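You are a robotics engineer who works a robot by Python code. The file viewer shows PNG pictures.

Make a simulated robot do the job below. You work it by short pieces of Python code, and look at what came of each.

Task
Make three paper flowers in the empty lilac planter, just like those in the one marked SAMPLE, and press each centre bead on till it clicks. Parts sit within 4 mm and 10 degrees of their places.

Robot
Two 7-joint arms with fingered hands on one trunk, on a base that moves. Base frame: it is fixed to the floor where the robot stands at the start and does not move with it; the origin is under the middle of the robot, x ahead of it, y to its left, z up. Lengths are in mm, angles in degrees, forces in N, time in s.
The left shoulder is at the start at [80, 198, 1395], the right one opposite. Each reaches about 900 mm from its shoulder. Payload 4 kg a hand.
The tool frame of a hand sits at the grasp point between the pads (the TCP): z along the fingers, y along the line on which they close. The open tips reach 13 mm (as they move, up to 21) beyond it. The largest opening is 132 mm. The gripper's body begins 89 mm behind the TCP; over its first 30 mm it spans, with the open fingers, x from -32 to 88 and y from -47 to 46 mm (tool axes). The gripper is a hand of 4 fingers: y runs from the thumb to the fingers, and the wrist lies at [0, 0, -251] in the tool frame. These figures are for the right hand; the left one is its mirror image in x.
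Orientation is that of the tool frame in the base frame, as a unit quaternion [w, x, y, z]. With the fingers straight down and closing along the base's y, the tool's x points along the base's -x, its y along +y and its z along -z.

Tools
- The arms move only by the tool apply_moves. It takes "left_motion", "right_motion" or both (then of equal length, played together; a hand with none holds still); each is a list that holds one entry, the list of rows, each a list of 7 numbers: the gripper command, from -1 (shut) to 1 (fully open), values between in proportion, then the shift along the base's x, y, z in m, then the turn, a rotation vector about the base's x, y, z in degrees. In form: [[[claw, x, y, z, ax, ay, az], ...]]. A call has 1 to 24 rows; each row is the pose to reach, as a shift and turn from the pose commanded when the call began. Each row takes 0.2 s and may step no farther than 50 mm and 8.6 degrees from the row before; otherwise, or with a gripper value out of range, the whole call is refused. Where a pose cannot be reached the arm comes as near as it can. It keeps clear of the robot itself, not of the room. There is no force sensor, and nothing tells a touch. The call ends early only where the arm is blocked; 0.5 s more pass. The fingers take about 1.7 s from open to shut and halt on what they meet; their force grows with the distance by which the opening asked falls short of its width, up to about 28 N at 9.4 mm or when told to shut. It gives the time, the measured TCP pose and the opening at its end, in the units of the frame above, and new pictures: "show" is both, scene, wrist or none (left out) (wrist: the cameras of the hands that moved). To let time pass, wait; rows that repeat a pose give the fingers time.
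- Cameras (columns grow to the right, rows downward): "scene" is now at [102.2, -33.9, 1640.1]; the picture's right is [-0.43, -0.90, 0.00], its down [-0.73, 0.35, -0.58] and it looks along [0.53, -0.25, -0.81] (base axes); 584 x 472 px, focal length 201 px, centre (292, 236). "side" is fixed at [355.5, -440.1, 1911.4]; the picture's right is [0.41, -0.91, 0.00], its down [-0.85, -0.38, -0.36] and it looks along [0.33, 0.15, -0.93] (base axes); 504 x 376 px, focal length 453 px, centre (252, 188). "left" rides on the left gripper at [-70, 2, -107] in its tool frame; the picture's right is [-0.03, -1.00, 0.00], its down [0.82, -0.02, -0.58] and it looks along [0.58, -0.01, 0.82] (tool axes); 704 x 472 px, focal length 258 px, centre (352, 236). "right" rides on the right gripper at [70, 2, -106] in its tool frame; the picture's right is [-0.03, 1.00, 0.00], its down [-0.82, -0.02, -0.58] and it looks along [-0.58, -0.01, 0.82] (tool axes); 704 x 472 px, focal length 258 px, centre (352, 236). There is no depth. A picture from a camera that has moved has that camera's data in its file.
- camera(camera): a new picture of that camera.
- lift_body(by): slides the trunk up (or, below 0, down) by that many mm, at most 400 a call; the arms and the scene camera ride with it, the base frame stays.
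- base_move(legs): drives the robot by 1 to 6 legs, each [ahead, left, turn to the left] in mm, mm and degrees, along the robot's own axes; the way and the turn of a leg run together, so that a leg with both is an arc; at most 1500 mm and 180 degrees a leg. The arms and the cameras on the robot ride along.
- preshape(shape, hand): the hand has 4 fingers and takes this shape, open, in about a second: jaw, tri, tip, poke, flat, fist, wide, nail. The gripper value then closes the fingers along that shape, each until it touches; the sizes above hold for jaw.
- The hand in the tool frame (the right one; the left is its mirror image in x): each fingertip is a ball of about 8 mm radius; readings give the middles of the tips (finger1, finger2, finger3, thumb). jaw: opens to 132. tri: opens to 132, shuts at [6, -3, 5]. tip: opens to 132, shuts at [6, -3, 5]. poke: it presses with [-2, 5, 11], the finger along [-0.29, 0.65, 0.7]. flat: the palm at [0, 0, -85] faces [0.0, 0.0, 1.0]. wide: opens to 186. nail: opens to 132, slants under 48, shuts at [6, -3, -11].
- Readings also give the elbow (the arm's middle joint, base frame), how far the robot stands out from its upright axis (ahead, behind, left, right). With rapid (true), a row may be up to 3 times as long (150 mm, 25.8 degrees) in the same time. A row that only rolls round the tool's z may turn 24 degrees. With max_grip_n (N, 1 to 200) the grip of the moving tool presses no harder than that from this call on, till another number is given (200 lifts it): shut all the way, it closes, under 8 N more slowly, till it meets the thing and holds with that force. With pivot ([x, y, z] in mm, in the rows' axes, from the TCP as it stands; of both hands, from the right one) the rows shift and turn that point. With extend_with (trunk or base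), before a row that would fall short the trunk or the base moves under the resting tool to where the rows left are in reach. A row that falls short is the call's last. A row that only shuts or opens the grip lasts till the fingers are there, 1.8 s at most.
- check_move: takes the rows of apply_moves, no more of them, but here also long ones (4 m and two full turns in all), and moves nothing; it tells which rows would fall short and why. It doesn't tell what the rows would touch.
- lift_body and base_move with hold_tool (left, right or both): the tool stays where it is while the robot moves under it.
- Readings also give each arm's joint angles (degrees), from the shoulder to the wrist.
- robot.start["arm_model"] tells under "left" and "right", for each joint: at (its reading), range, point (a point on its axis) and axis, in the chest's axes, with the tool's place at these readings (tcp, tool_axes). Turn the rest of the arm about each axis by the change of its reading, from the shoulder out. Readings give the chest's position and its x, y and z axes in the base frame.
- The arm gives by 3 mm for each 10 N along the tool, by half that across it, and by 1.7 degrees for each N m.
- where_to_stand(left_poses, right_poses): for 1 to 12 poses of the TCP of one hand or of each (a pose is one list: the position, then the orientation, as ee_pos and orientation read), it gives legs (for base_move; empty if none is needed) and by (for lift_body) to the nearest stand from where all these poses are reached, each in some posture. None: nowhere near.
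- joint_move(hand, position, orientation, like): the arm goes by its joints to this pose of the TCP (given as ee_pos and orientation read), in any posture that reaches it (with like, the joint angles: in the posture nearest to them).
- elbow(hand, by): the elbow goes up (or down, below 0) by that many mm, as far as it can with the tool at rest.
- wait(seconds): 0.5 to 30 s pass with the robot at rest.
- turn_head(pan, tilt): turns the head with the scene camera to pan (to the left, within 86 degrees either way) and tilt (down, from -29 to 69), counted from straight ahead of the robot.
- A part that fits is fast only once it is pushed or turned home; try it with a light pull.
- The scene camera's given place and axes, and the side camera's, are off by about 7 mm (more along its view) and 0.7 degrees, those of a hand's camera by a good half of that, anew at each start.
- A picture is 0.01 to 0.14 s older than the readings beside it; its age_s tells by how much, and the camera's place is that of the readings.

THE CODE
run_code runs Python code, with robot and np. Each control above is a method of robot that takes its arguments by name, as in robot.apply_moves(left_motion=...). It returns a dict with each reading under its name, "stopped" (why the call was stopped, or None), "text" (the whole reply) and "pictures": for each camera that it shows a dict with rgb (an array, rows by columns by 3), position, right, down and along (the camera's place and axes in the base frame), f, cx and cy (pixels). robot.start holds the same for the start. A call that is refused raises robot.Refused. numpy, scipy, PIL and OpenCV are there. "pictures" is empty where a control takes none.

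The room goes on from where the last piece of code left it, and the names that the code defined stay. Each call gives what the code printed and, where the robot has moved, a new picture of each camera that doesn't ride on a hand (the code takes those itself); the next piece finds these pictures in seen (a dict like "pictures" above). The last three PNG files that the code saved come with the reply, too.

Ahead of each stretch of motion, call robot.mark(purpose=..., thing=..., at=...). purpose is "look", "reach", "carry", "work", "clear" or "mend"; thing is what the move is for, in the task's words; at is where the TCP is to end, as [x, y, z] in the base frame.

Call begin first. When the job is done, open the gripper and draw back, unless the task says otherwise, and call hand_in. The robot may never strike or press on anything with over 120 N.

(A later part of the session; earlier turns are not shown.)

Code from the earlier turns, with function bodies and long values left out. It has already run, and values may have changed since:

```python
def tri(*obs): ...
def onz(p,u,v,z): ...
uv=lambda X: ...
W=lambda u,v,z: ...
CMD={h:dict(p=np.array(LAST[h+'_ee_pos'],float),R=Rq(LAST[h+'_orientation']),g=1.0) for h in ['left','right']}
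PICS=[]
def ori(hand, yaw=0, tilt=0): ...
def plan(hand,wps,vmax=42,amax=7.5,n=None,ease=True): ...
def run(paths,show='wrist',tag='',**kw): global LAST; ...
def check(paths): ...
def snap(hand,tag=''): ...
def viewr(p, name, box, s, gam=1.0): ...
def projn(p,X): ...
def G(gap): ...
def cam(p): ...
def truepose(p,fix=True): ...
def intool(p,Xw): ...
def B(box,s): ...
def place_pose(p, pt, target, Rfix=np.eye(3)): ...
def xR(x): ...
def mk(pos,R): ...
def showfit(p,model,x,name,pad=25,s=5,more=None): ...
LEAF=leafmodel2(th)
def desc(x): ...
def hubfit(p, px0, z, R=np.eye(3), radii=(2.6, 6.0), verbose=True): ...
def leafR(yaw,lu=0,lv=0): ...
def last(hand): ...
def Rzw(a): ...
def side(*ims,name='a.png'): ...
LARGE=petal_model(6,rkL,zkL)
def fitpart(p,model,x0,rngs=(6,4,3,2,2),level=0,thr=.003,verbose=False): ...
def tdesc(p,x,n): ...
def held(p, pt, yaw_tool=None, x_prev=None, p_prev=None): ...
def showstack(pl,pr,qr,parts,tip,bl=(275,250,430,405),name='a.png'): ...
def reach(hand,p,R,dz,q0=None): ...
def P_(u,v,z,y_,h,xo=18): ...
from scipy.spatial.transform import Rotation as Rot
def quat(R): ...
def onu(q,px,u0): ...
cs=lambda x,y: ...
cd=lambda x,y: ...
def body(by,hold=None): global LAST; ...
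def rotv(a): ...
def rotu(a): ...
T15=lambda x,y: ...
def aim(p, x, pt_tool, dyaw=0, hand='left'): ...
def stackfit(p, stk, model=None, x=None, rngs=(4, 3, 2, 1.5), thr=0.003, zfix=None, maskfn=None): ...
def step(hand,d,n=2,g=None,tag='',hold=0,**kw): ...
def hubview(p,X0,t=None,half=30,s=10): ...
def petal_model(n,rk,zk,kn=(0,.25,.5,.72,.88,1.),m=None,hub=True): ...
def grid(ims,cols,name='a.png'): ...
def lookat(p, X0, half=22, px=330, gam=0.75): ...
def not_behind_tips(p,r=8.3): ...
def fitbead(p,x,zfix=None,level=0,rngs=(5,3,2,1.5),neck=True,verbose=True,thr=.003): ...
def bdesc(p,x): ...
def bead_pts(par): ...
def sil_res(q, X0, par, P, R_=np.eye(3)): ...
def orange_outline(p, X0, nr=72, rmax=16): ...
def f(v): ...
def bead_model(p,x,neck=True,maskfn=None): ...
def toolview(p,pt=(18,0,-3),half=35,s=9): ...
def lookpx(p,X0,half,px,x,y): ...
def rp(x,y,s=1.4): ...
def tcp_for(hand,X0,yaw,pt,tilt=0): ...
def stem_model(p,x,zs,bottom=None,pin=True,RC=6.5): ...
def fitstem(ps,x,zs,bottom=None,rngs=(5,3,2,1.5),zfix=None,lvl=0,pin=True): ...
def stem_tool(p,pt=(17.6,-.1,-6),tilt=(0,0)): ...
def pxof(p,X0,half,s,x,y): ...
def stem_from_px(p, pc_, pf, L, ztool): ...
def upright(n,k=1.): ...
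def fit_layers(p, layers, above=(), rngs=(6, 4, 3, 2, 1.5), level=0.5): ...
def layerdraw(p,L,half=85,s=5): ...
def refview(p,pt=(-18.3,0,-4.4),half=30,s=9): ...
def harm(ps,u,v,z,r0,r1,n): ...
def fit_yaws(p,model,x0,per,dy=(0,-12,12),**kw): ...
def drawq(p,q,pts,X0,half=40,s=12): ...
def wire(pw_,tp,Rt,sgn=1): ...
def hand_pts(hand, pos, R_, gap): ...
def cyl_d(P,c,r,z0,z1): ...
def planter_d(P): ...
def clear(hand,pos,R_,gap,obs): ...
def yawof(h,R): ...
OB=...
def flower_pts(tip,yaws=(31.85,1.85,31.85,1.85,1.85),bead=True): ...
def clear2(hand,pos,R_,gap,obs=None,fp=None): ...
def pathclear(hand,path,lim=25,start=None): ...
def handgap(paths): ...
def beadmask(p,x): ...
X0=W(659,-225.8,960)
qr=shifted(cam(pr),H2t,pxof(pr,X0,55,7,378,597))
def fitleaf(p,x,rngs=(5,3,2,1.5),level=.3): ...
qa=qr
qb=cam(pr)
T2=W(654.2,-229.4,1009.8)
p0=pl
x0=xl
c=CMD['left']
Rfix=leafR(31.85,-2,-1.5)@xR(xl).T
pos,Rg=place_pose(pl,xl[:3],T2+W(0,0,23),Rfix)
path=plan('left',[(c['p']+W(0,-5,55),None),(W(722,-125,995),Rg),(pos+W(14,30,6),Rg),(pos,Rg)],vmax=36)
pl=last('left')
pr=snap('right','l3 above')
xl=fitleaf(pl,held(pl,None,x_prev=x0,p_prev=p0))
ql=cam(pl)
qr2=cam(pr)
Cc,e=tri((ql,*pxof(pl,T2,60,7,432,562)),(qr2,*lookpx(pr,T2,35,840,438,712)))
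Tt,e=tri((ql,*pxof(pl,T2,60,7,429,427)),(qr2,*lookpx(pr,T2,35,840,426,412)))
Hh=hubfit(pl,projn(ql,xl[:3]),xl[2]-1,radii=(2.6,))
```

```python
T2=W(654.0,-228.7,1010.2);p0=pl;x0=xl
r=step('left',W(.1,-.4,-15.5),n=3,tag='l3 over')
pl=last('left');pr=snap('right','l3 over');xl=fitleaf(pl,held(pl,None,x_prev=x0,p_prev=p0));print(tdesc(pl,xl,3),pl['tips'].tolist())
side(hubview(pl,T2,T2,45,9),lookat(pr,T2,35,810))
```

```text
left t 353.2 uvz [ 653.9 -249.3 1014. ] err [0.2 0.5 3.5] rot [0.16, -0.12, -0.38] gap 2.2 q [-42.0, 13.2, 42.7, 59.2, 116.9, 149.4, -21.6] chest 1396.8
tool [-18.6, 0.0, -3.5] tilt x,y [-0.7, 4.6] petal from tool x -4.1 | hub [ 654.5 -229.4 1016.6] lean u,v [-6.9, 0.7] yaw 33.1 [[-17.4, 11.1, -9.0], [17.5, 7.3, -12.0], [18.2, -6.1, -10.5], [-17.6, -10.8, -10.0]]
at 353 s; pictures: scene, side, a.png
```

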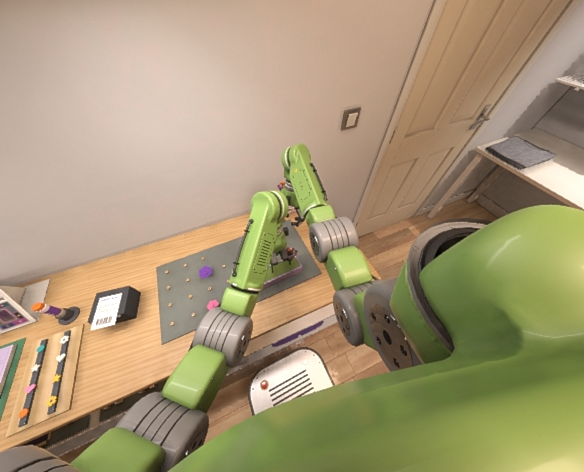

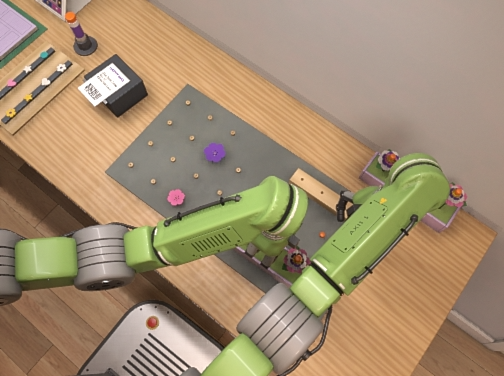

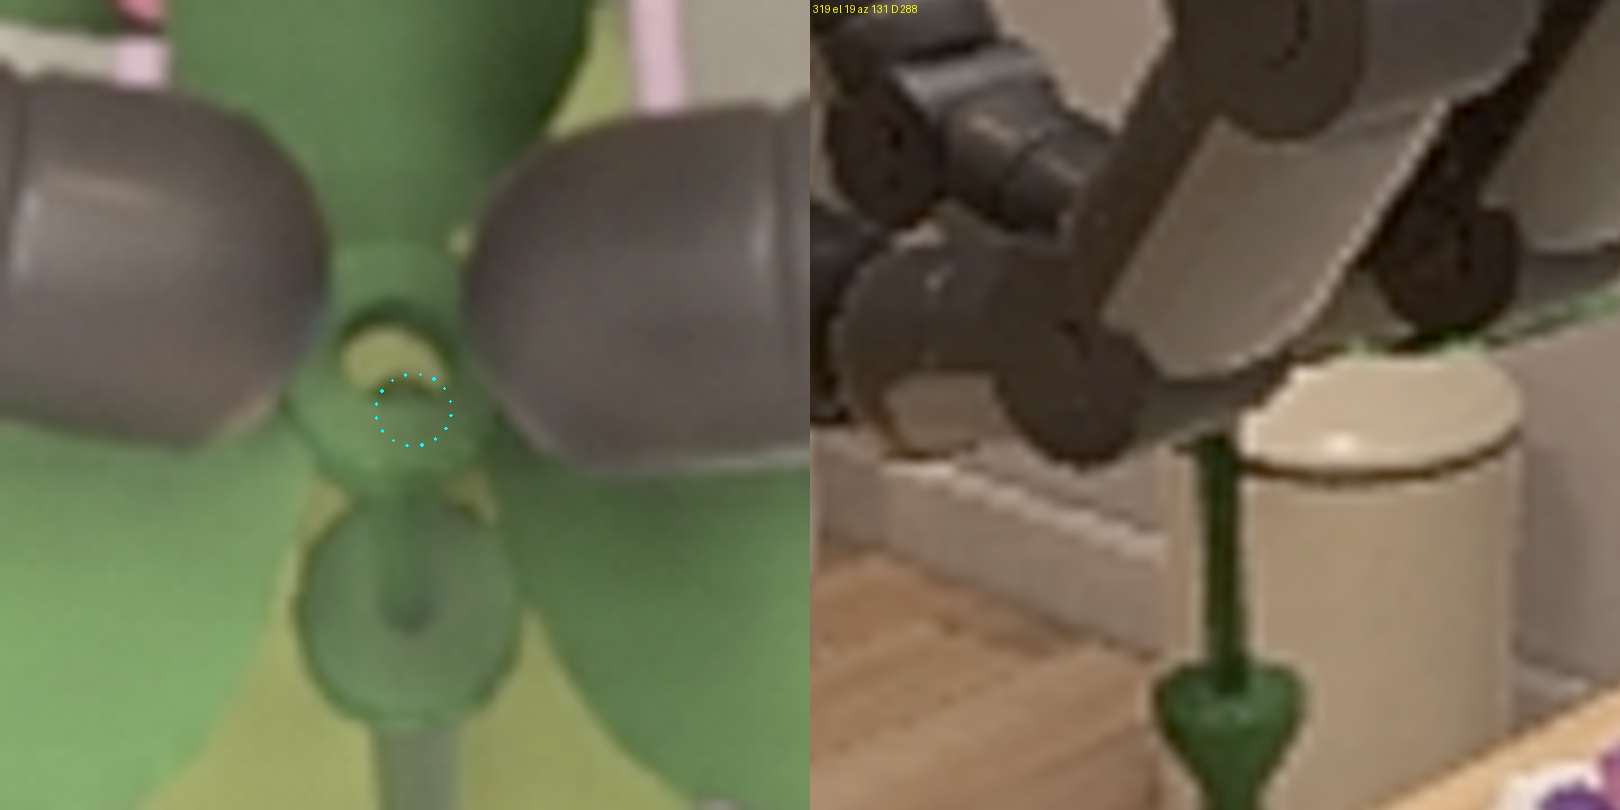

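```python
p0=pl;x0=xl;nb=xR(xl)[:,2];nw=leafR(0,-3.0,-.8)[:,2];ax=np.cross(nb,nw);Rfix=Rzw(-.8)@Rot.from_rotvec(ax/np.linalg.norm(ax)*np.arccos(nb@nw)).as_matrix()
hb=xl[:3]-3*nb
pos,Rg=place_pose(pl,hb,hb+W(-.7,.7,-.8),Rfix)
r=run({'left':[(pos,Rg,-1),(pos+W(0,0,-3.5),Rg,-1),(pos+W(.2,.2,-8),Rg,-1)]},tag='l3 enter')
pl=last('left');pr=snap('right','l3 enter');xl=fitleaf(pl,held(pl,None,x_prev=x0,p_prev=p0));print(tdesc(pl,xl,3),pl['tips'].tolist())
side(hubview(pl,T2,T2,45,9),lookat(pr,T2,35,810))
```

```text
left t 354.2 uvz [ 653.  -247.1 1005.2] err [0.1 1.7 4. ] rot [-0.0, -0.26, -0.27] gap 2.2 q [-41.2, 16.2, 41.3, 54.5, 117.4, 150.8, -23.4] chest 1396.8
tool [-18.6, 0.0, -3.5] tilt x,y [-0.5, 4.7] petal from tool x -4.3 | hub [ 654.1 -227.5 1007.3] lean u,v [-3.3, -0.7] yaw 32.5 [[-17.4, 11.1, -9.0], [17.5, 7.3, -12.0], [18.2, -6.1, -10.5], [-17.6, -10.8, -10.0]]
at 355 s; pictures: scene, side, a.png
```

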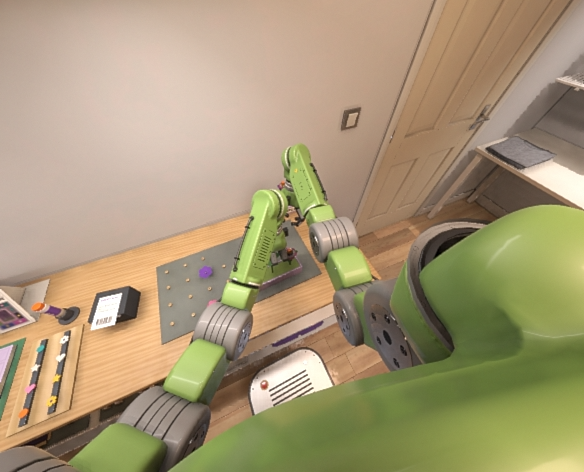

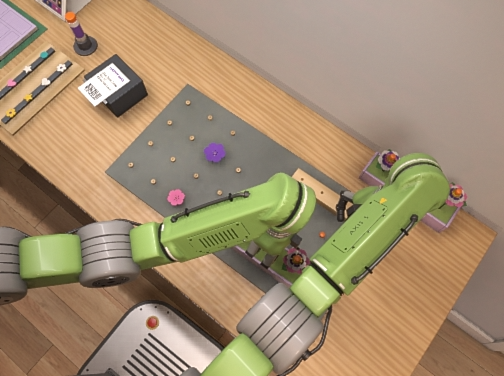

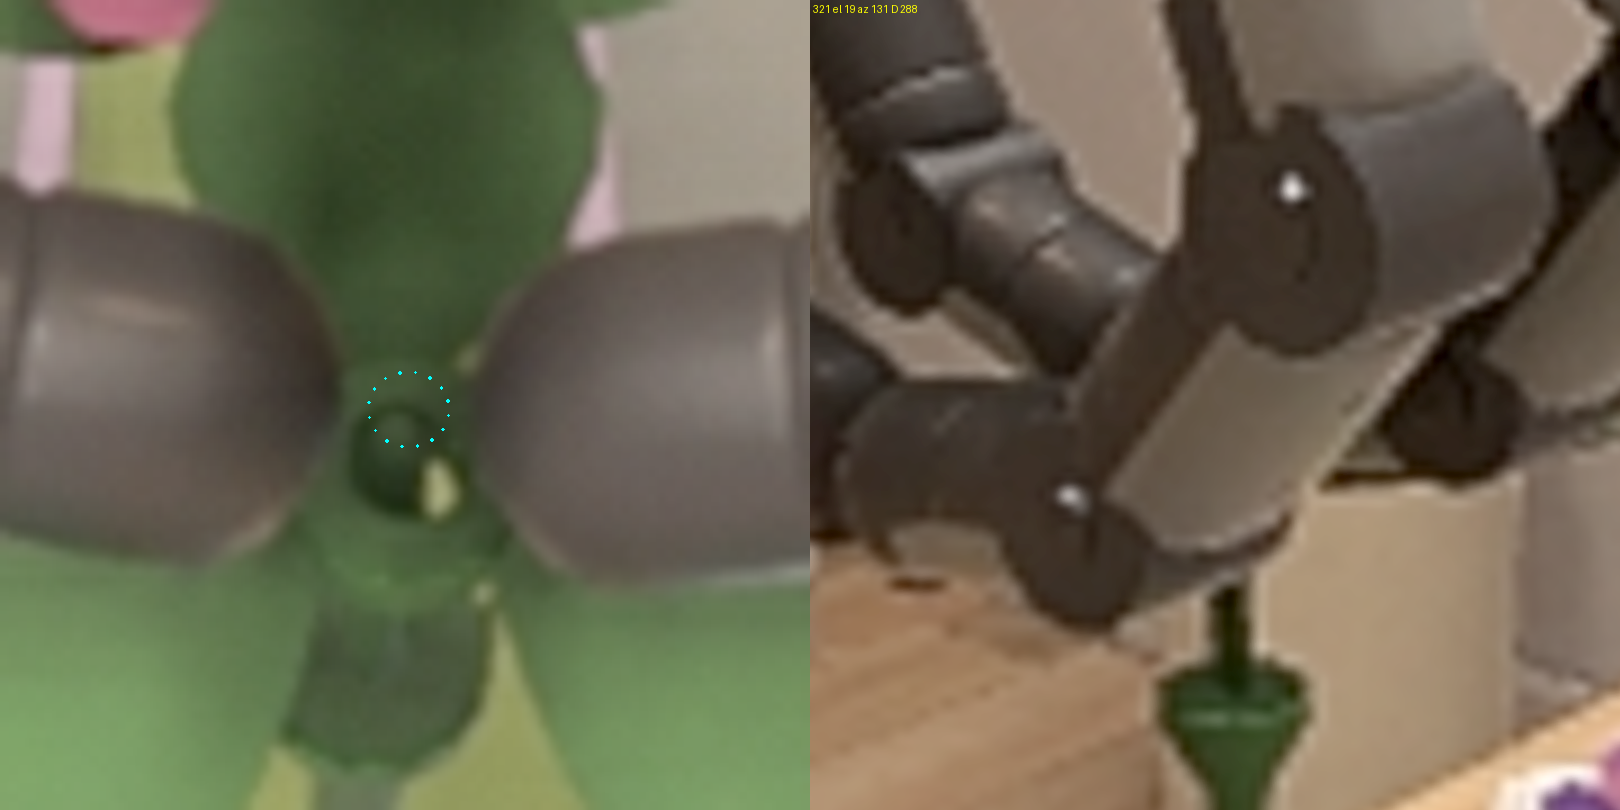

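```python
p0=pl;x0=xl
r=step('left',W(1.2,.3,-16.8),n=3,tag='l3 low')
pl=last('left');pr=snap('right','l3 low');xl=fitleaf(pl,held(pl,None,x_prev=x0,p_prev=p0));print(tdesc(pl,xl,3),pl['tips'].tolist())
side(hubview(pl,T2-[0,0,15],T2,45,9),lookat(pr,T2-[0,0,25],35,810))
```

```text
left t 356.2 uvz [ 652.5 -247.1  985.6] err [-1.6  1.5  1.2] rot [-0.05, -0.01, -0.27] gap 2.2 q [-41.2, 16.8, 37.1, 56.4, 120.6, 146.9, -20.3] chest 1396.8
tool [-18.7, -0.1, -3.7] tilt x,y [-0.4, 3.9] petal from tool x -4.5 | hub [ 654.7 -228.4  988.7] lean u,v [-2.4, -0.9] yaw 32.6 [[-18.3, 10.7, -8.3], [17.5, 7.3, -12.0], [18.2, -6.1, -10.5], [-17.6, -10.8, -10.0]]
at 357 s; pictures: scene, side, a.png
```

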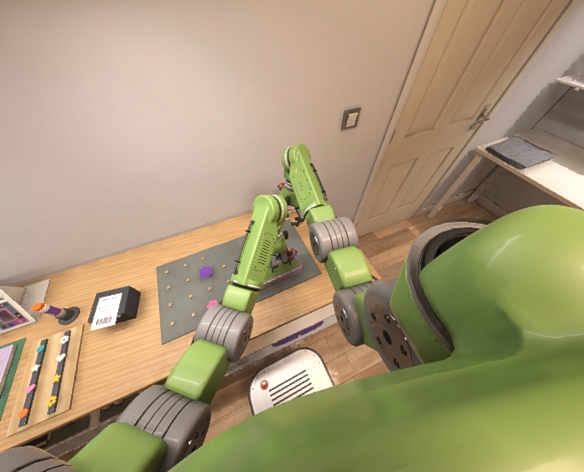

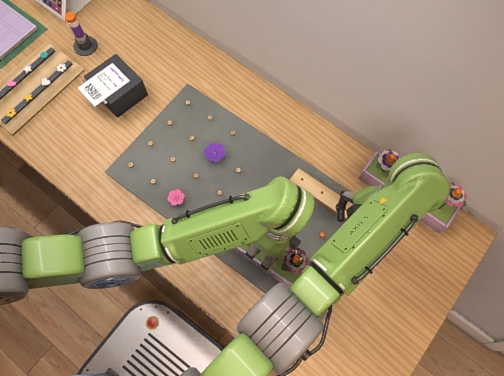

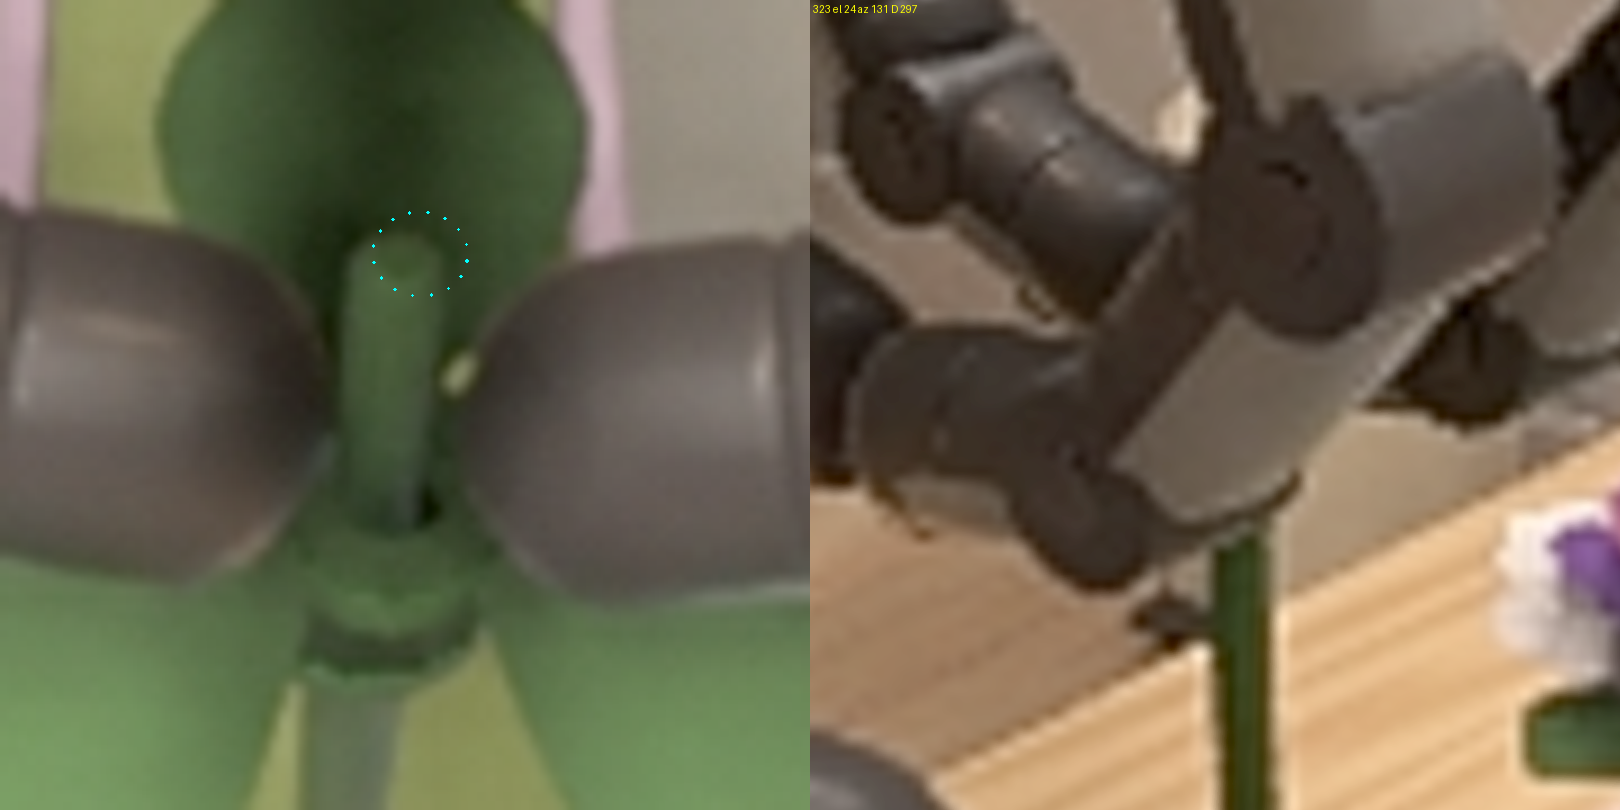

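```python
c=CMD['left'];p_=c['p'];robot.mark(purpose='clear',thing='leaves for the tall flower',at=(p_+[0,0,38]).tolist())
r=run({'left':[(p_,c['R'],G(12)),(p_+[0,0,1],c['R'],G(20)),(p_+[0,0,9],c['R'],G(21)),(p_+[0,0,24],c['R'],G(22)),(p_+[0,0,38],c['R'],G(23))]},tag='l3 released',max_grip_n=200)
pl=last('left');pr=snap('right','l3 released');xl=fitleaf(pl,xl);print(desc(xl))
side(showfit(pl,LEAF,xl,None,25,5,more=[T2]),lookat(pr,T2-[0,0,20],40,810))
for p in PICS:
    if 'L' in p['tag'][:7] and p['tag'][0] in 'wp': print(p['i'],p['hand'],p['tag'],uv(p['tp']),round(yawof(p['hand'],p['tR']),1),round(np.degrees(np.arccos(-p['tR'][2,2])),1),p['tips'].tolist())
```

```text
left t 358.8 uvz [ 653.9 -248.4 1024.2] err [-0.2  0.2  1.8] rot [-0.07, -0.18, -0.18] gap 21.7 q [-41.2, 15.9, 45.9, 51.7, 113.8, 154.9, -27.0] chest 1396.8
hub [ 656.2 -228.2  987.9] lean u,v [-1.6, -1.8] yaw 34.2
91 left wL hover [640.4 -42.4 851.3] 265.3 0.3 [[-18.3, 29.9, -11.1], [17.9, 30.1, -11.5], [18.2, -29.9, -10.8], [-19.3, -29.4, -11.2]]
92 left wL down [640.  -44.3 827.6] 265.2 0.3 [[-18.0, 27.6, -11.5], [17.9, 28.2, -10.9], [17.4, -27.2, -10.7], [-18.5, -27.6, -11.5]]
93 left wL close [640.2 -44.1 827.5] 265.2 0.3 [[-17.6, 20.4, -10.8], [17.9, 20.0, -11.7], [18.4, -20.1, -11.0], [-19.1, -20.4, -11.3]]
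94 left wL cradled [640.2 -44.1 827.5] 265.2 0.3 [[-17.6, 20.4, -10.8], [17.9, 20.0, -11.7], [18.4, -20.1, -11.0], [-19.1, -20.4, -11.3]]
95 left wL lift [641.  -43.6 852.1] 265.2 0.1 [[-17.9, 16.5, -10.8], [18.5, 16.9, -11.5], [17.6, -16.9, -11.4], [-19.2, -17.1, -11.5]]
96 left wL over [ 656.6 -144.   941.2] 227.1 0.2 [[-17.9, 16.5, -10.8], [18.5, 16.9, -11.5], [17.6, -16.9, -11.4], [-19.2, -17.1, -11.5]]
97 right wL over [ 678.2 -305.7  950.3] 95.2 14.2 [[18.0, 14.1, -10.1], [-17.5, 12.5, -10.4], [-18.7, -11.4, -12.1], [17.4, -15.1, -10.5]]
98 left wL enter [ 653.4 -143.8  932.3] 227.1 0.2 [[-17.9, 16.5, -10.8], [18.5, 16.9, -11.5], [17.6, -16.9, -11.4], [-19.2, -17.1, -11.5]]
100 left wL released [ 655.4 -145.5  954. ] 227.1 0.1 [[-17.8, 31.2, -10.7], [18.1, 31.3, -10.4], [17.7, -30.1, -11.0], [-20.1, -31.1, -10.9]]
101 right wL released [ 678.3 -305.8  950.2] 95.2 14.2 [[18.0, 14.1, -10.1], [-17.5, 12.5, -10.4], [-18.7, -11.4, -12.1], [17.4, -15.1, -10.5]]
102 left wL knob [ 654.8 -147.1  926.4] 227.1 0.2 [[-18.1, 26.8, -11.9], [18.1, 26.6, -11.2], [18.2, -27.2, -10.4], [-19.2, -28.1, -10.3]]
103 left wL turned [ 655.1 -146.4  927.1] 209.1 0.4 [[-17.8, 27.4, -10.3], [17.5, 27.5, -10.1], [18.3, -28.5, -10.2], [-19.2, -27.8, -10.1]]
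105 left wL done [ 654.9 -146.3  957.5] 204.4 0.1 [[-17.8, 29.2, -9.9], [17.7, 29.8, -9.6], [19.3, -29.3, -9.9], [-18.2, -29.0, -9.8]]
106 right wL done [ 678.2 -305.8  950.3] 95.2 14.2 [[18.0, 14.1, -10.1], [-17.5, 12.5, -10.4], [-18.7, -11.4, -12.1], [17.4, -15.1, -10.5]]
213 left pL hover [642.8 190.8 857.3] 205.6 0.1 [[-17.4, 29.8, -10.9], [18.5, 29.4, -10.5], [18.5, -29.4, -11.0], [-17.7, -30.4, -10.9]]
214 left pL down [636.7 188.  826.4] 205.3 0.0 [[-17.4, 31.0, -10.5], [17.8, 30.3, -10.5], [18.1, -32.0, -11.2], [-18.4, -32.1, -11.1]]
215 left pL close [637.7 189.9 825.5] 205.2 0.1 [[-17.8, 14.4, -11.4], [18.2, 14.6, -12.1], [18.5, -13.9, -11.2], [-18.4, -15.7, -11.5]]
216 left pL lift [636.6 190.  851. ] 205.2 0.1 [[-17.6, 15.7, -10.9], [17.6, 15.5, -11.2], [18.2, -15.6, -10.5], [-18.4, -15.7, -11.5]]
217 left pL over [ 659.7 -309.5  972.8] 212.1 0.5 [[-17.6, 15.7, -10.9], [17.6, 15.5, -11.2], [18.2, -15.6, -10.5], [-18.4, -15.7, -11.5]]
219 left pL near [ 659.2 -308.7  967.4] 212.0 0.1 [[-17.6, 15.7, -10.9], [17.6, 15.5, -11.2], [18.2, -15.6, -10.5], [-18.4, -15.7, -11.5]]
221 left pL enter [ 658.5 -306.6  960.1] 212.1 0.3 [[-17.6, 15.7, -10.9], [17.6, 15.5, -11.2], [18.2, -15.6, -10.5], [-18.4, -15.7, -11.5]]
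222 left pL released [ 660.8 -305.6  986.1] 212.1 0.0 [[-17.8, 31.0, -10.1], [17.7, 31.0, -9.9], [18.1, -31.1, -10.3], [-18.1, -30.2, -11.0]]
at 359 s; pictures: scene, side, a.png
```

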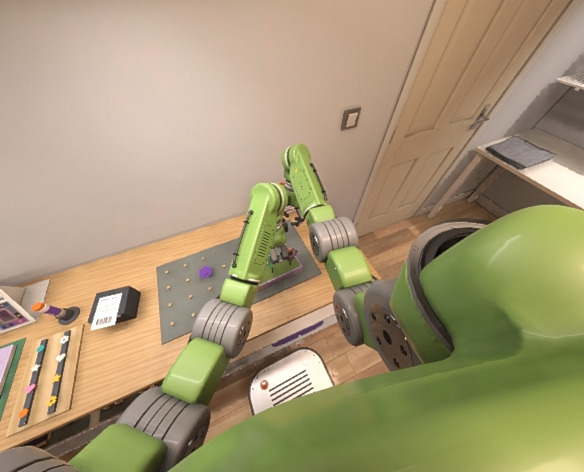

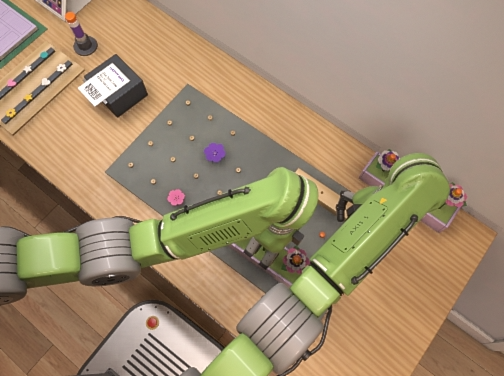

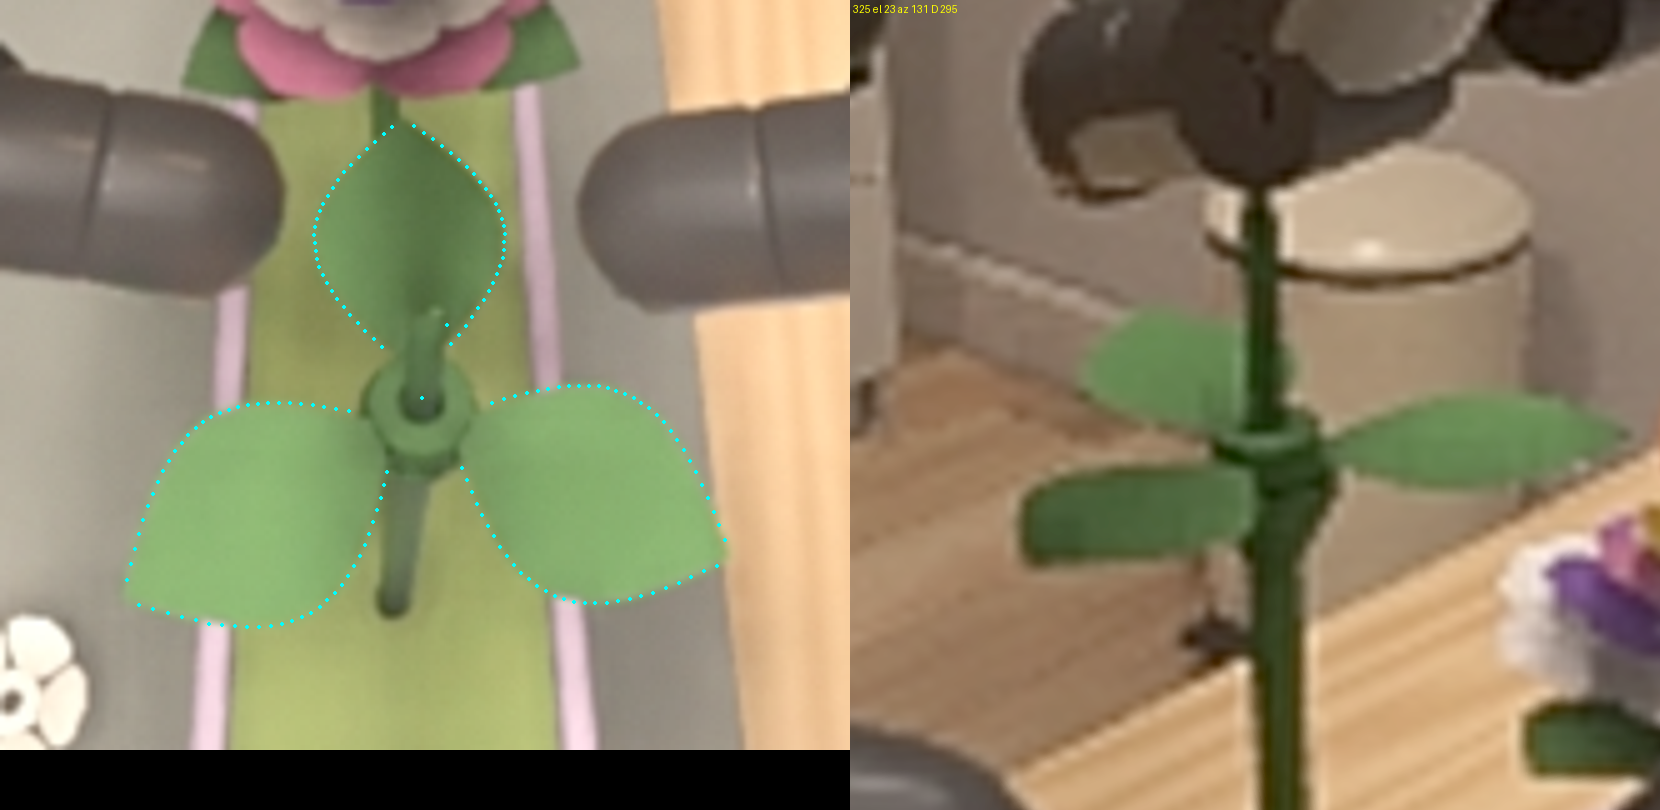

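```python
px=projn(cam(pl),LEAF[0]@xR(xl).T+xl[:3]);px2=np.vstack([px,projn(cam(pl),xl[None,:3]),projn(cam(pl),T2[None])]);lo=np.array([704,472])-px2.max(0)-25
Bf=B((int(lo[0]),int(lo[1])),5)
t_=onz(cam(pl),*Bf(429,324),xl[2]+21.9);print(uv(t_),uv(tri((cam(pl),*Bf(429,324)),(cam(pr),*lookpx(pr,T2-[0,0,20],40,810,409,216)))[0]))
STK=dict(parts=[(LEAF,xl)],tip=t_);T2=t_.copy()
for i in(214,215,216,217,219,221):
    p=PICS[i];tp,Rt=truepose(p);z=-Rt[:,2];a=Rt[:,1]
    x_=fitpart(p,LARGE,mk(tp+Rt@[0,0,-11],np.c_[a,np.cross(z,a),z]),level=.3);print(i,p['tag'],tdesc(p,x_,6),uv(p['tp']-p['cp']))
XP=mk(W(797,34.5,838.5),leafR(-4.6));xP=fitpart(PICS[247],LARGE,XP,level=1);print(desc(xP))
pos,Rg=tcp_for('left',XP[:3],265.4,(0,0,-12.5));print(reach('left',pos,Rg,0))
OB.pop('purpL');OB.pop('peg');OB['stem2']=(T2*[1,1,0],7,877,1012);OB['lv2']=(T2*[1,1,0],37,982,990)
pL=plan('left',[(W(680,-175,1034),ori('left',268,1),G(30)),(W(770,-25,960),Rg,G(44)),(pos+W(-2,-5,55),Rg,G(47)),(pos+[0,0,26],Rg,G(47))],vmax=42)
pathclear('left',pL);r=check({'left':pL});print([np.round(uv(a[0])).tolist() for a in pL])
```

```text
[ 655.7 -228.9 1009.8] [ 655.3 -229.  1010.2]
214 pL down tool [-1.6, 1.0, -14.3] tilt x,y [-0.3, 0.2] petal from tool x 29.9 | hub [638.  190.4 838.6] lean u,v [0.2, 0.4] yaw 115.2 [-1.   1.5  3.2]
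215 pL close tool [-2.0, 0.8, -17.6] tilt x,y [0.7, -0.3] petal from tool x -17.8 | hub [640.2 191.4 842.6] lean u,v [-0.5, -0.6] yaw 103.0 [-0.7  2.   1.1]
216 pL lift tool [-1.8, 0.8, -17.0] tilt x,y [0.8, 0.3] petal from tool x -17.7 | hub [638.5 191.7 867. ] lean u,v [-0.9, 0.0] yaw 102.8 [-1.8  2.   1.6]
217 pL over tool [-2.0, 0.8, -16.7] tilt x,y [0.3, 0.4] petal from tool x -17.6 | hub [ 659.8 -305.9  989.2] lean u,v [-0.3, -0.1] yaw 109.7 [-1.  -0.   1.4]
219 pL near tool [-1.9, 0.8, -16.1] tilt x,y [-0.4, -1.2] petal from tool x -17.8 | hub [ 660.7 -307.6  983.3] lean u,v [0.8, -1.0] yaw 109.9 [-0.5  0.2  0.6]
221 pL enter tool [-2.0, 0.7, -16.9] tilt x,y [0.3, 0.5] petal from tool x -17.6 | hub [ 659.6 -304.9  975.7] lean u,v [-0.7, 0.2] yaw 109.6 [-1.5  1.7  1.8]
hub [795.4  35.5 836. ] lean u,v [0.4, -0.6] yaw -4.6
(0.0, [-5.0, 29.0, 15.0, 38.0, 150.0, 99.0, -30.0])
left {'stem2': (17.0, 0.25)}
11 rows: every row is in reach
left fingertips at the last pose, as now bent (base frame): [[772.0, -121.0, 866.0], [761.0, -156.0, 866.0], [797.0, -167.0, 865.0], [809.0, -133.0, 865.0]]
[[661.0, -226.0, 1028.0], [674.0, -189.0, 1034.0], [690.0, -154.0, 1032.0], [710.0, -121.0, 1022.0], [731.0, -88.0, 1006.0], [751.0, -58.0, 986.0], [767.0, -30.0, 964.0], [780.0, -4.0, 939.0], [791.0, 19.0, 906.0], [796.0, 32.0, 870.0], [797.0, 34.0, 852.0]]
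at 359 s; pictures: scene, side
```

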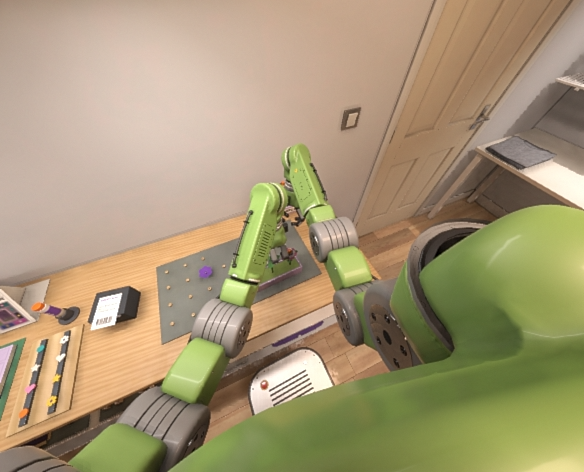

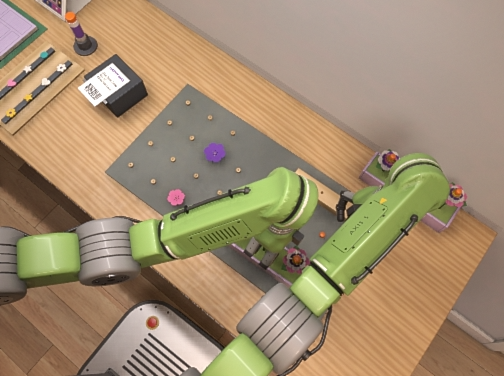

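```python
robot.mark(purpose='reach',thing='large purple petal layer',at=pos.tolist())
r=run({'left':pL},tag='uL hover')
pl=last('left');xP=fit_yaws(pl,LARGE,mk(XP[:3]+W(1.5,0,2.5),xR(XP)),60,level=1);print(tdesc(pl,xP,6),pl['tips'].tolist())
side(showfit(pl,LARGE,xP,None,45,4),showfit(PICS[213],LARGE,fitpart(PICS[213],LARGE,mk(W(638,190.4,838.6),leafR(115.2)),level=1),None,45,4))
```

```text
left t 361.5 uvz [795.2  35.7 852.8] err [-1.8  1.2  0.8] rot [-0.14, 0.18, -0.22] gap 47.5 q [-4.9, 25.9, 17.7, 45.3, 145.7, 107.7, -34.9] chest 1397.0
inliers 152 / 180
tool [1.5, -1.0, 14.7] tilt x,y [-0.1, 0.2] petal from tool x 29.8 | hub [796.4  34.3 837.4] lean u,v [-0.3, 0.2] yaw -4.8 [[-17.9, 31.8, -10.2], [17.5, 30.7, -9.8], [18.1, -30.7, -9.9], [-19.2, -30.9, -11.1]]
at 361 s; pictures: scene, side, a.png
```

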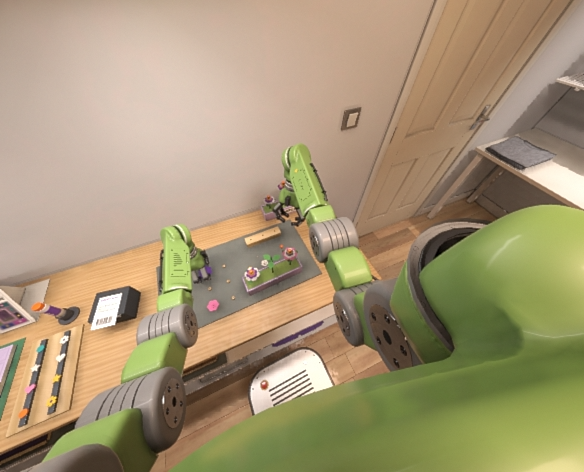

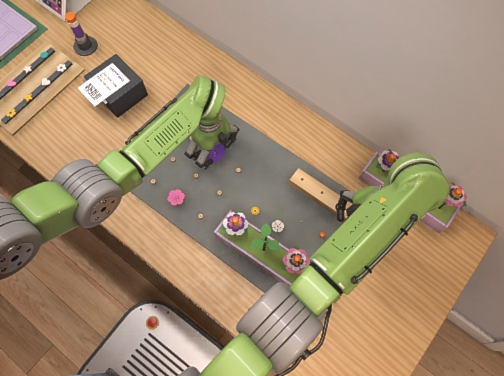

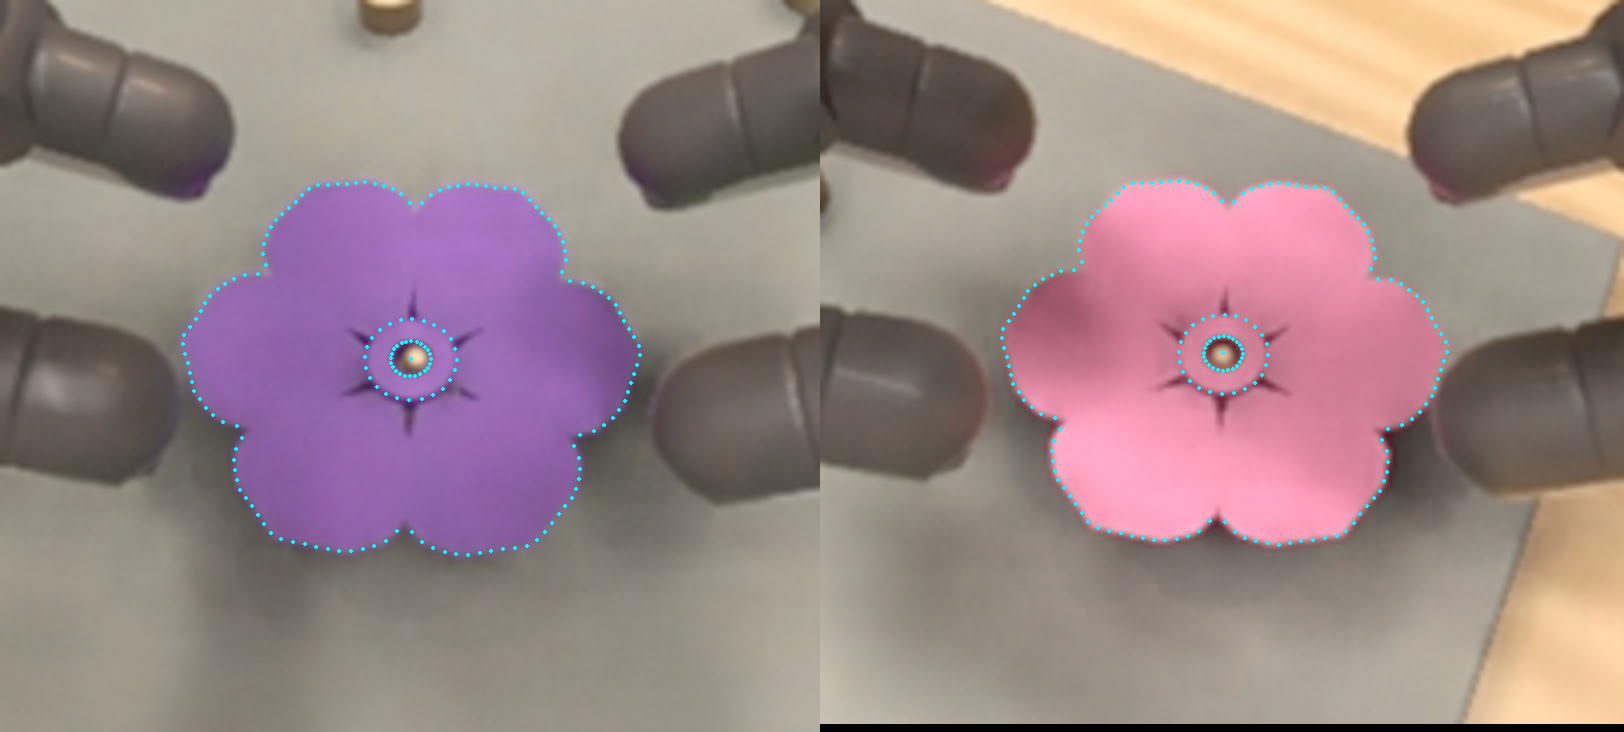

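```python
pos,Rg=aim(pl,xP,(0,0,-12.5),0);print(uv(pos-CMD['left']['p']))
r=run({'left':plan('left',[(pos+[0,0,18],Rg),(pos,Rg)],n=4,ease=False)},tag='uL down')
pl=last('left');xP=fitpart(pl,LARGE,xP,level=1);print(tdesc(pl,xP,6),pl['tips'].tolist())
side(showfit(pl,LARGE,xP,None,35,3.5),showfit(PICS[214],LARGE,fitpart(PICS[214],LARGE,mk(W(638,190.4,838.6),leafR(115.2)),level=1),None,35,3.5))
```

```text
[  0.9  -1.6 -27.2]
left t 362.7 uvz [797.3  35.7 825.6] err [-0.5  2.8  0.8] rot [-0.14, 0.18, -0.22] gap 47.5 q [-5.0, 29.4, 12.6, 41.5, 149.2, 100.2, -31.3] chest 1397.0
tool [0.1, 0.8, -13.0] tilt x,y [0.0, 0.3] petal from tool x 29.7 | hub [796.5  35.3 838.7] lean u,v [-0.3, 0.1] yaw -4.6 [[-17.9, 31.8, -10.2], [17.5, 30.7, -9.8], [18.1, -30.7, -9.9], [-19.2, -30.9, -11.1]]
at 363 s; pictures: scene, side, a.png
```

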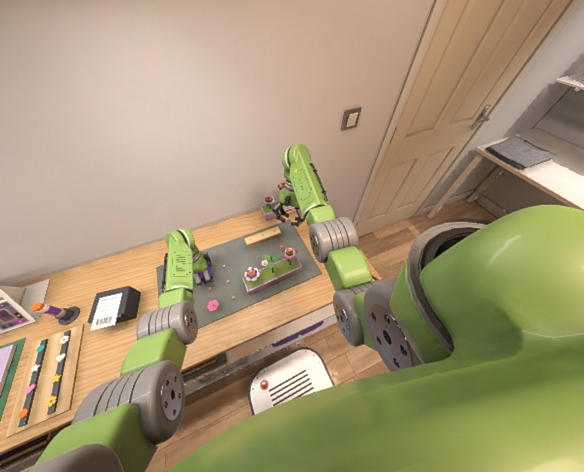

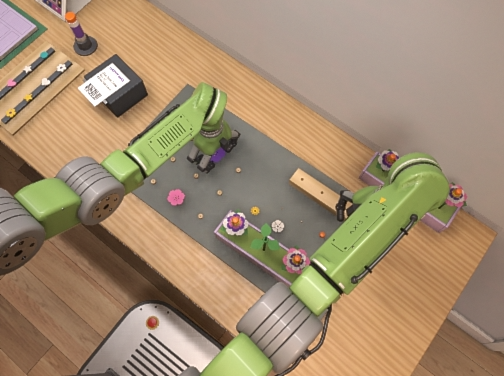

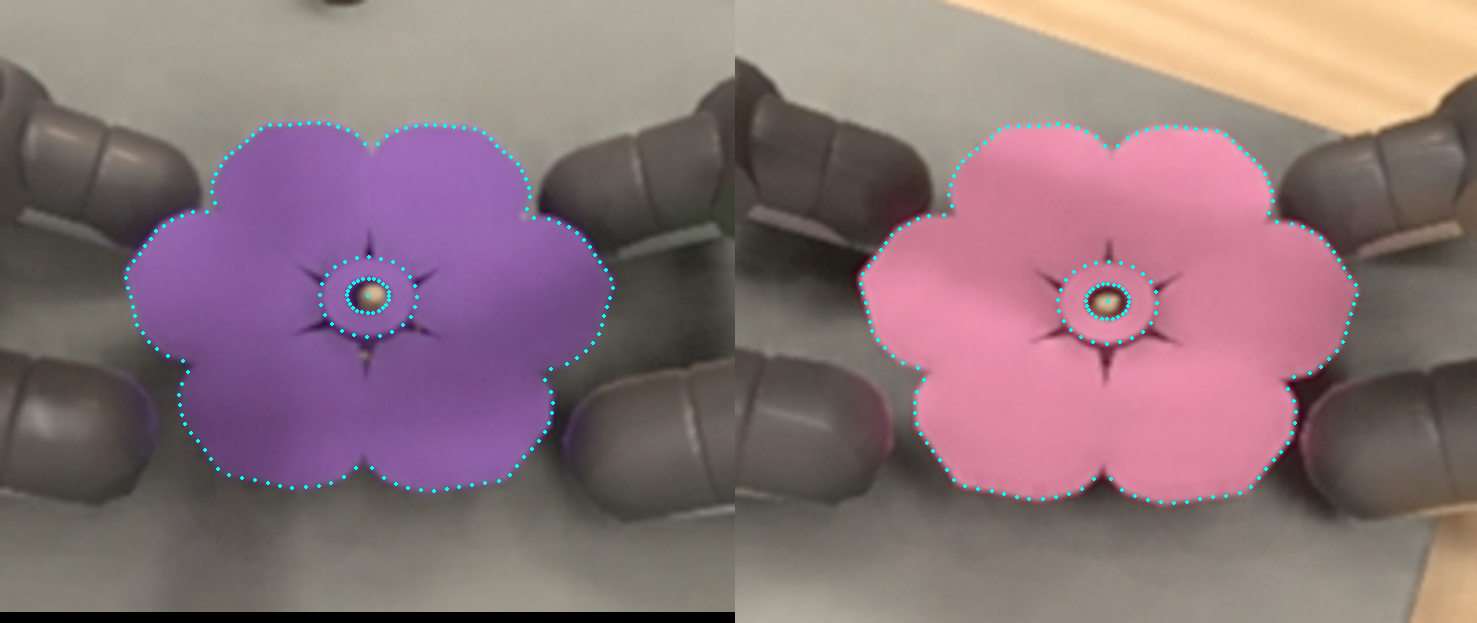

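```python
c=CMD['left']
r=run({'left':[(c['p'],c['R'],G(g)) for g in(36,26,18,18,18)]},tag='uL close',max_grip_n=3)
pl=last('left');xP=fit_yaws(pl,LARGE,mk(xP[:3]+[0,0,3],xR(xP)),60,dy=(0,-12,12,-20,20),level=.3);print(tdesc(pl,xP,6),pl['tips'].tolist())
side(showfit(pl,LARGE,xP,None,35,3.5),viewr(PICS[215],None,(245,200,460,375),3.5,.7))
```

```text
left t 365.2 uvz [797.2  35.6 825.9] err [-0.6  2.7  1.1] rot [-0.16, 0.02, -0.22] gap 17.5 q [-5.0, 29.3, 12.6, 41.6, 149.2, 100.3, -31.3] chest 1397.0
inliers 153 / 180
tool [-0.8, 1.6, -16.5] tilt x,y [0.7, -1.0] petal from tool x -26.0 | hub [795.6  36.3 842.5] lean u,v [0.9, -0.7] yaw -9.0 [[-18.1, 16.4, -10.1], [18.2, 16.9, -10.6], [17.4, -16.3, -10.7], [-18.2, -17.3, -10.7]]
at 365 s; pictures: scene, side, a.png
```

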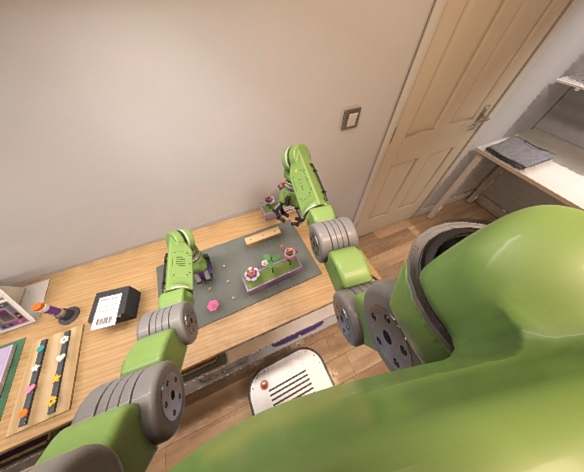

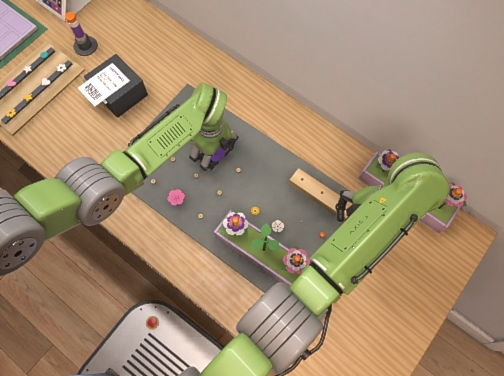

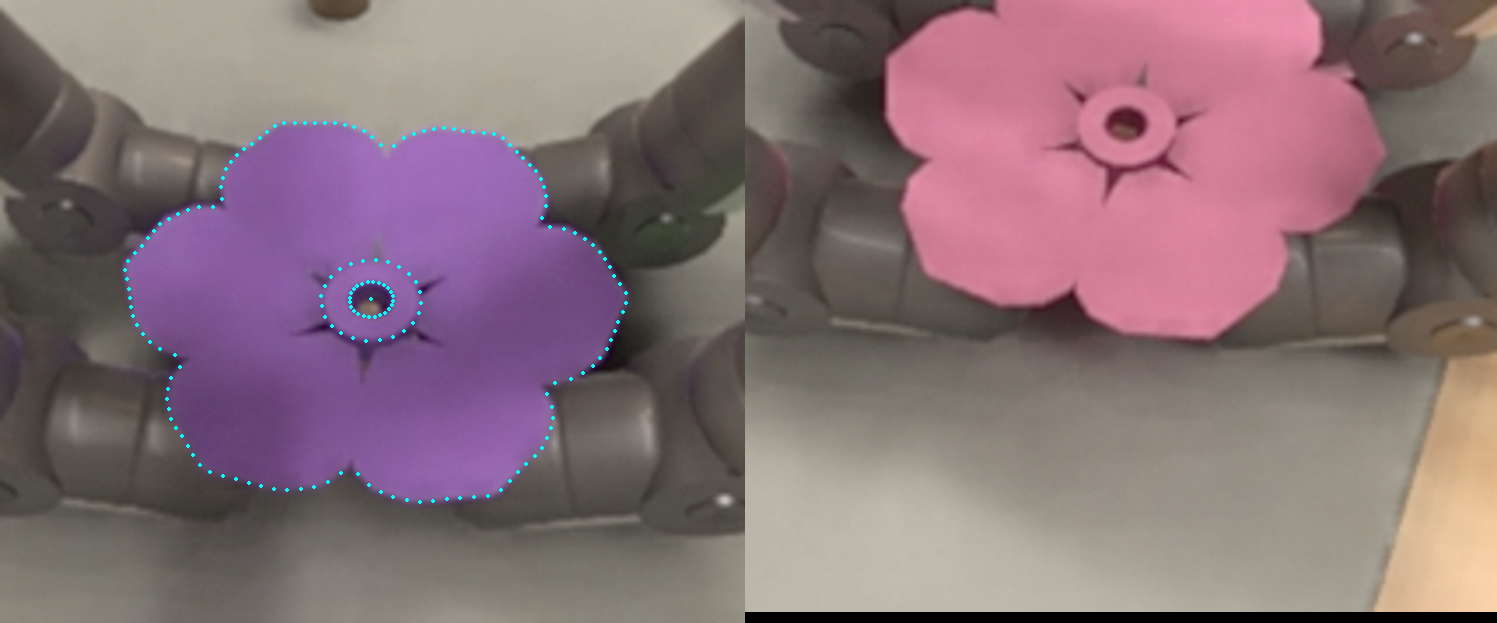

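```python
c=CMD['left'];p0=pl;x0=xP
robot.mark(purpose='carry',thing='large purple petal layer',at=(T2-[0,0,20]).tolist())
pos,Rg=place_pose(pl,xP[:3],T2+[0,0,12],Rzw(273.5-265.2))
path=plan('left',[(c['p']+[0,0,25],None),(c['p']+W(-25,-45,110),ori('left',268)),(W(705,-150,1010),Rg),(pos+W(6,14,22),Rg),(pos+[0,0,10],Rg),(pos,Rg)],vmax=30)
pathclear('left',path);handgap({'left':path});print([np.round(uv(a[0])).tolist() for a in path])
r=run({'left':path},tag='uL over')
pl=last('left');pr=snap('right','uL over');xP=fitpart(pl,LARGE,held(pl,None,x_prev=x0,p_prev=p0),level=.3);print(tdesc(pl,xP,6),pl['tips'].tolist())
side(showfit(pl,LARGE,xP,None,45,4,more=[T2]),lookat(pr,T2-[0,0,5],45,810))
```

```text
left {'stem2': (6.4, 15), 'lv2': (16.1, 15)}
hand gap [299, 292, 278, 261, 244, 225, 204, 182, 161, 139, 120, 104, 94, 84, 80]
[[798.0, 33.0, 842.0], [796.0, 30.0, 870.0], [789.0, 17.0, 897.0], [779.0, 0.0, 921.0], [770.0, -17.0, 940.0], [761.0, -37.0, 956.0], [750.0, -59.0, 971.0], [738.0, -84.0, 984.0], [726.0, -109.0, 995.0], [713.0, -135.0, 1005.0], [700.0, -159.0, 1013.0], [684.0, -184.0, 1021.0], [669.0, -208.0, 1026.0], [658.0, -231.0, 1017.0], [658.0, -232.0, 1004.0]]
left t 368.7 uvz [ 656.4 -231.4 1006. ] err [-1.7  0.7  1.9] rot [-0.01, -0.16, -0.43] gap 16.9 q [-39.7, 12.5, 42.3, 59.5, 116.8, 151.4, -20.6] chest 1397.1
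tool [-0.4, 1.4, -15.7] tilt x,y [0.0, -1.1] petal from tool x -26.3 | hub [ 656.1 -230.3 1020.2] lean u,v [0.9, -0.0] yaw -0.3 [[-19.0, 17.8, -10.9], [18.2, 16.9, -10.6], [17.4, -16.3, -10.7], [-18.2, -17.3, -10.7]]
at 369 s; pictures: scene, side, a.png
```

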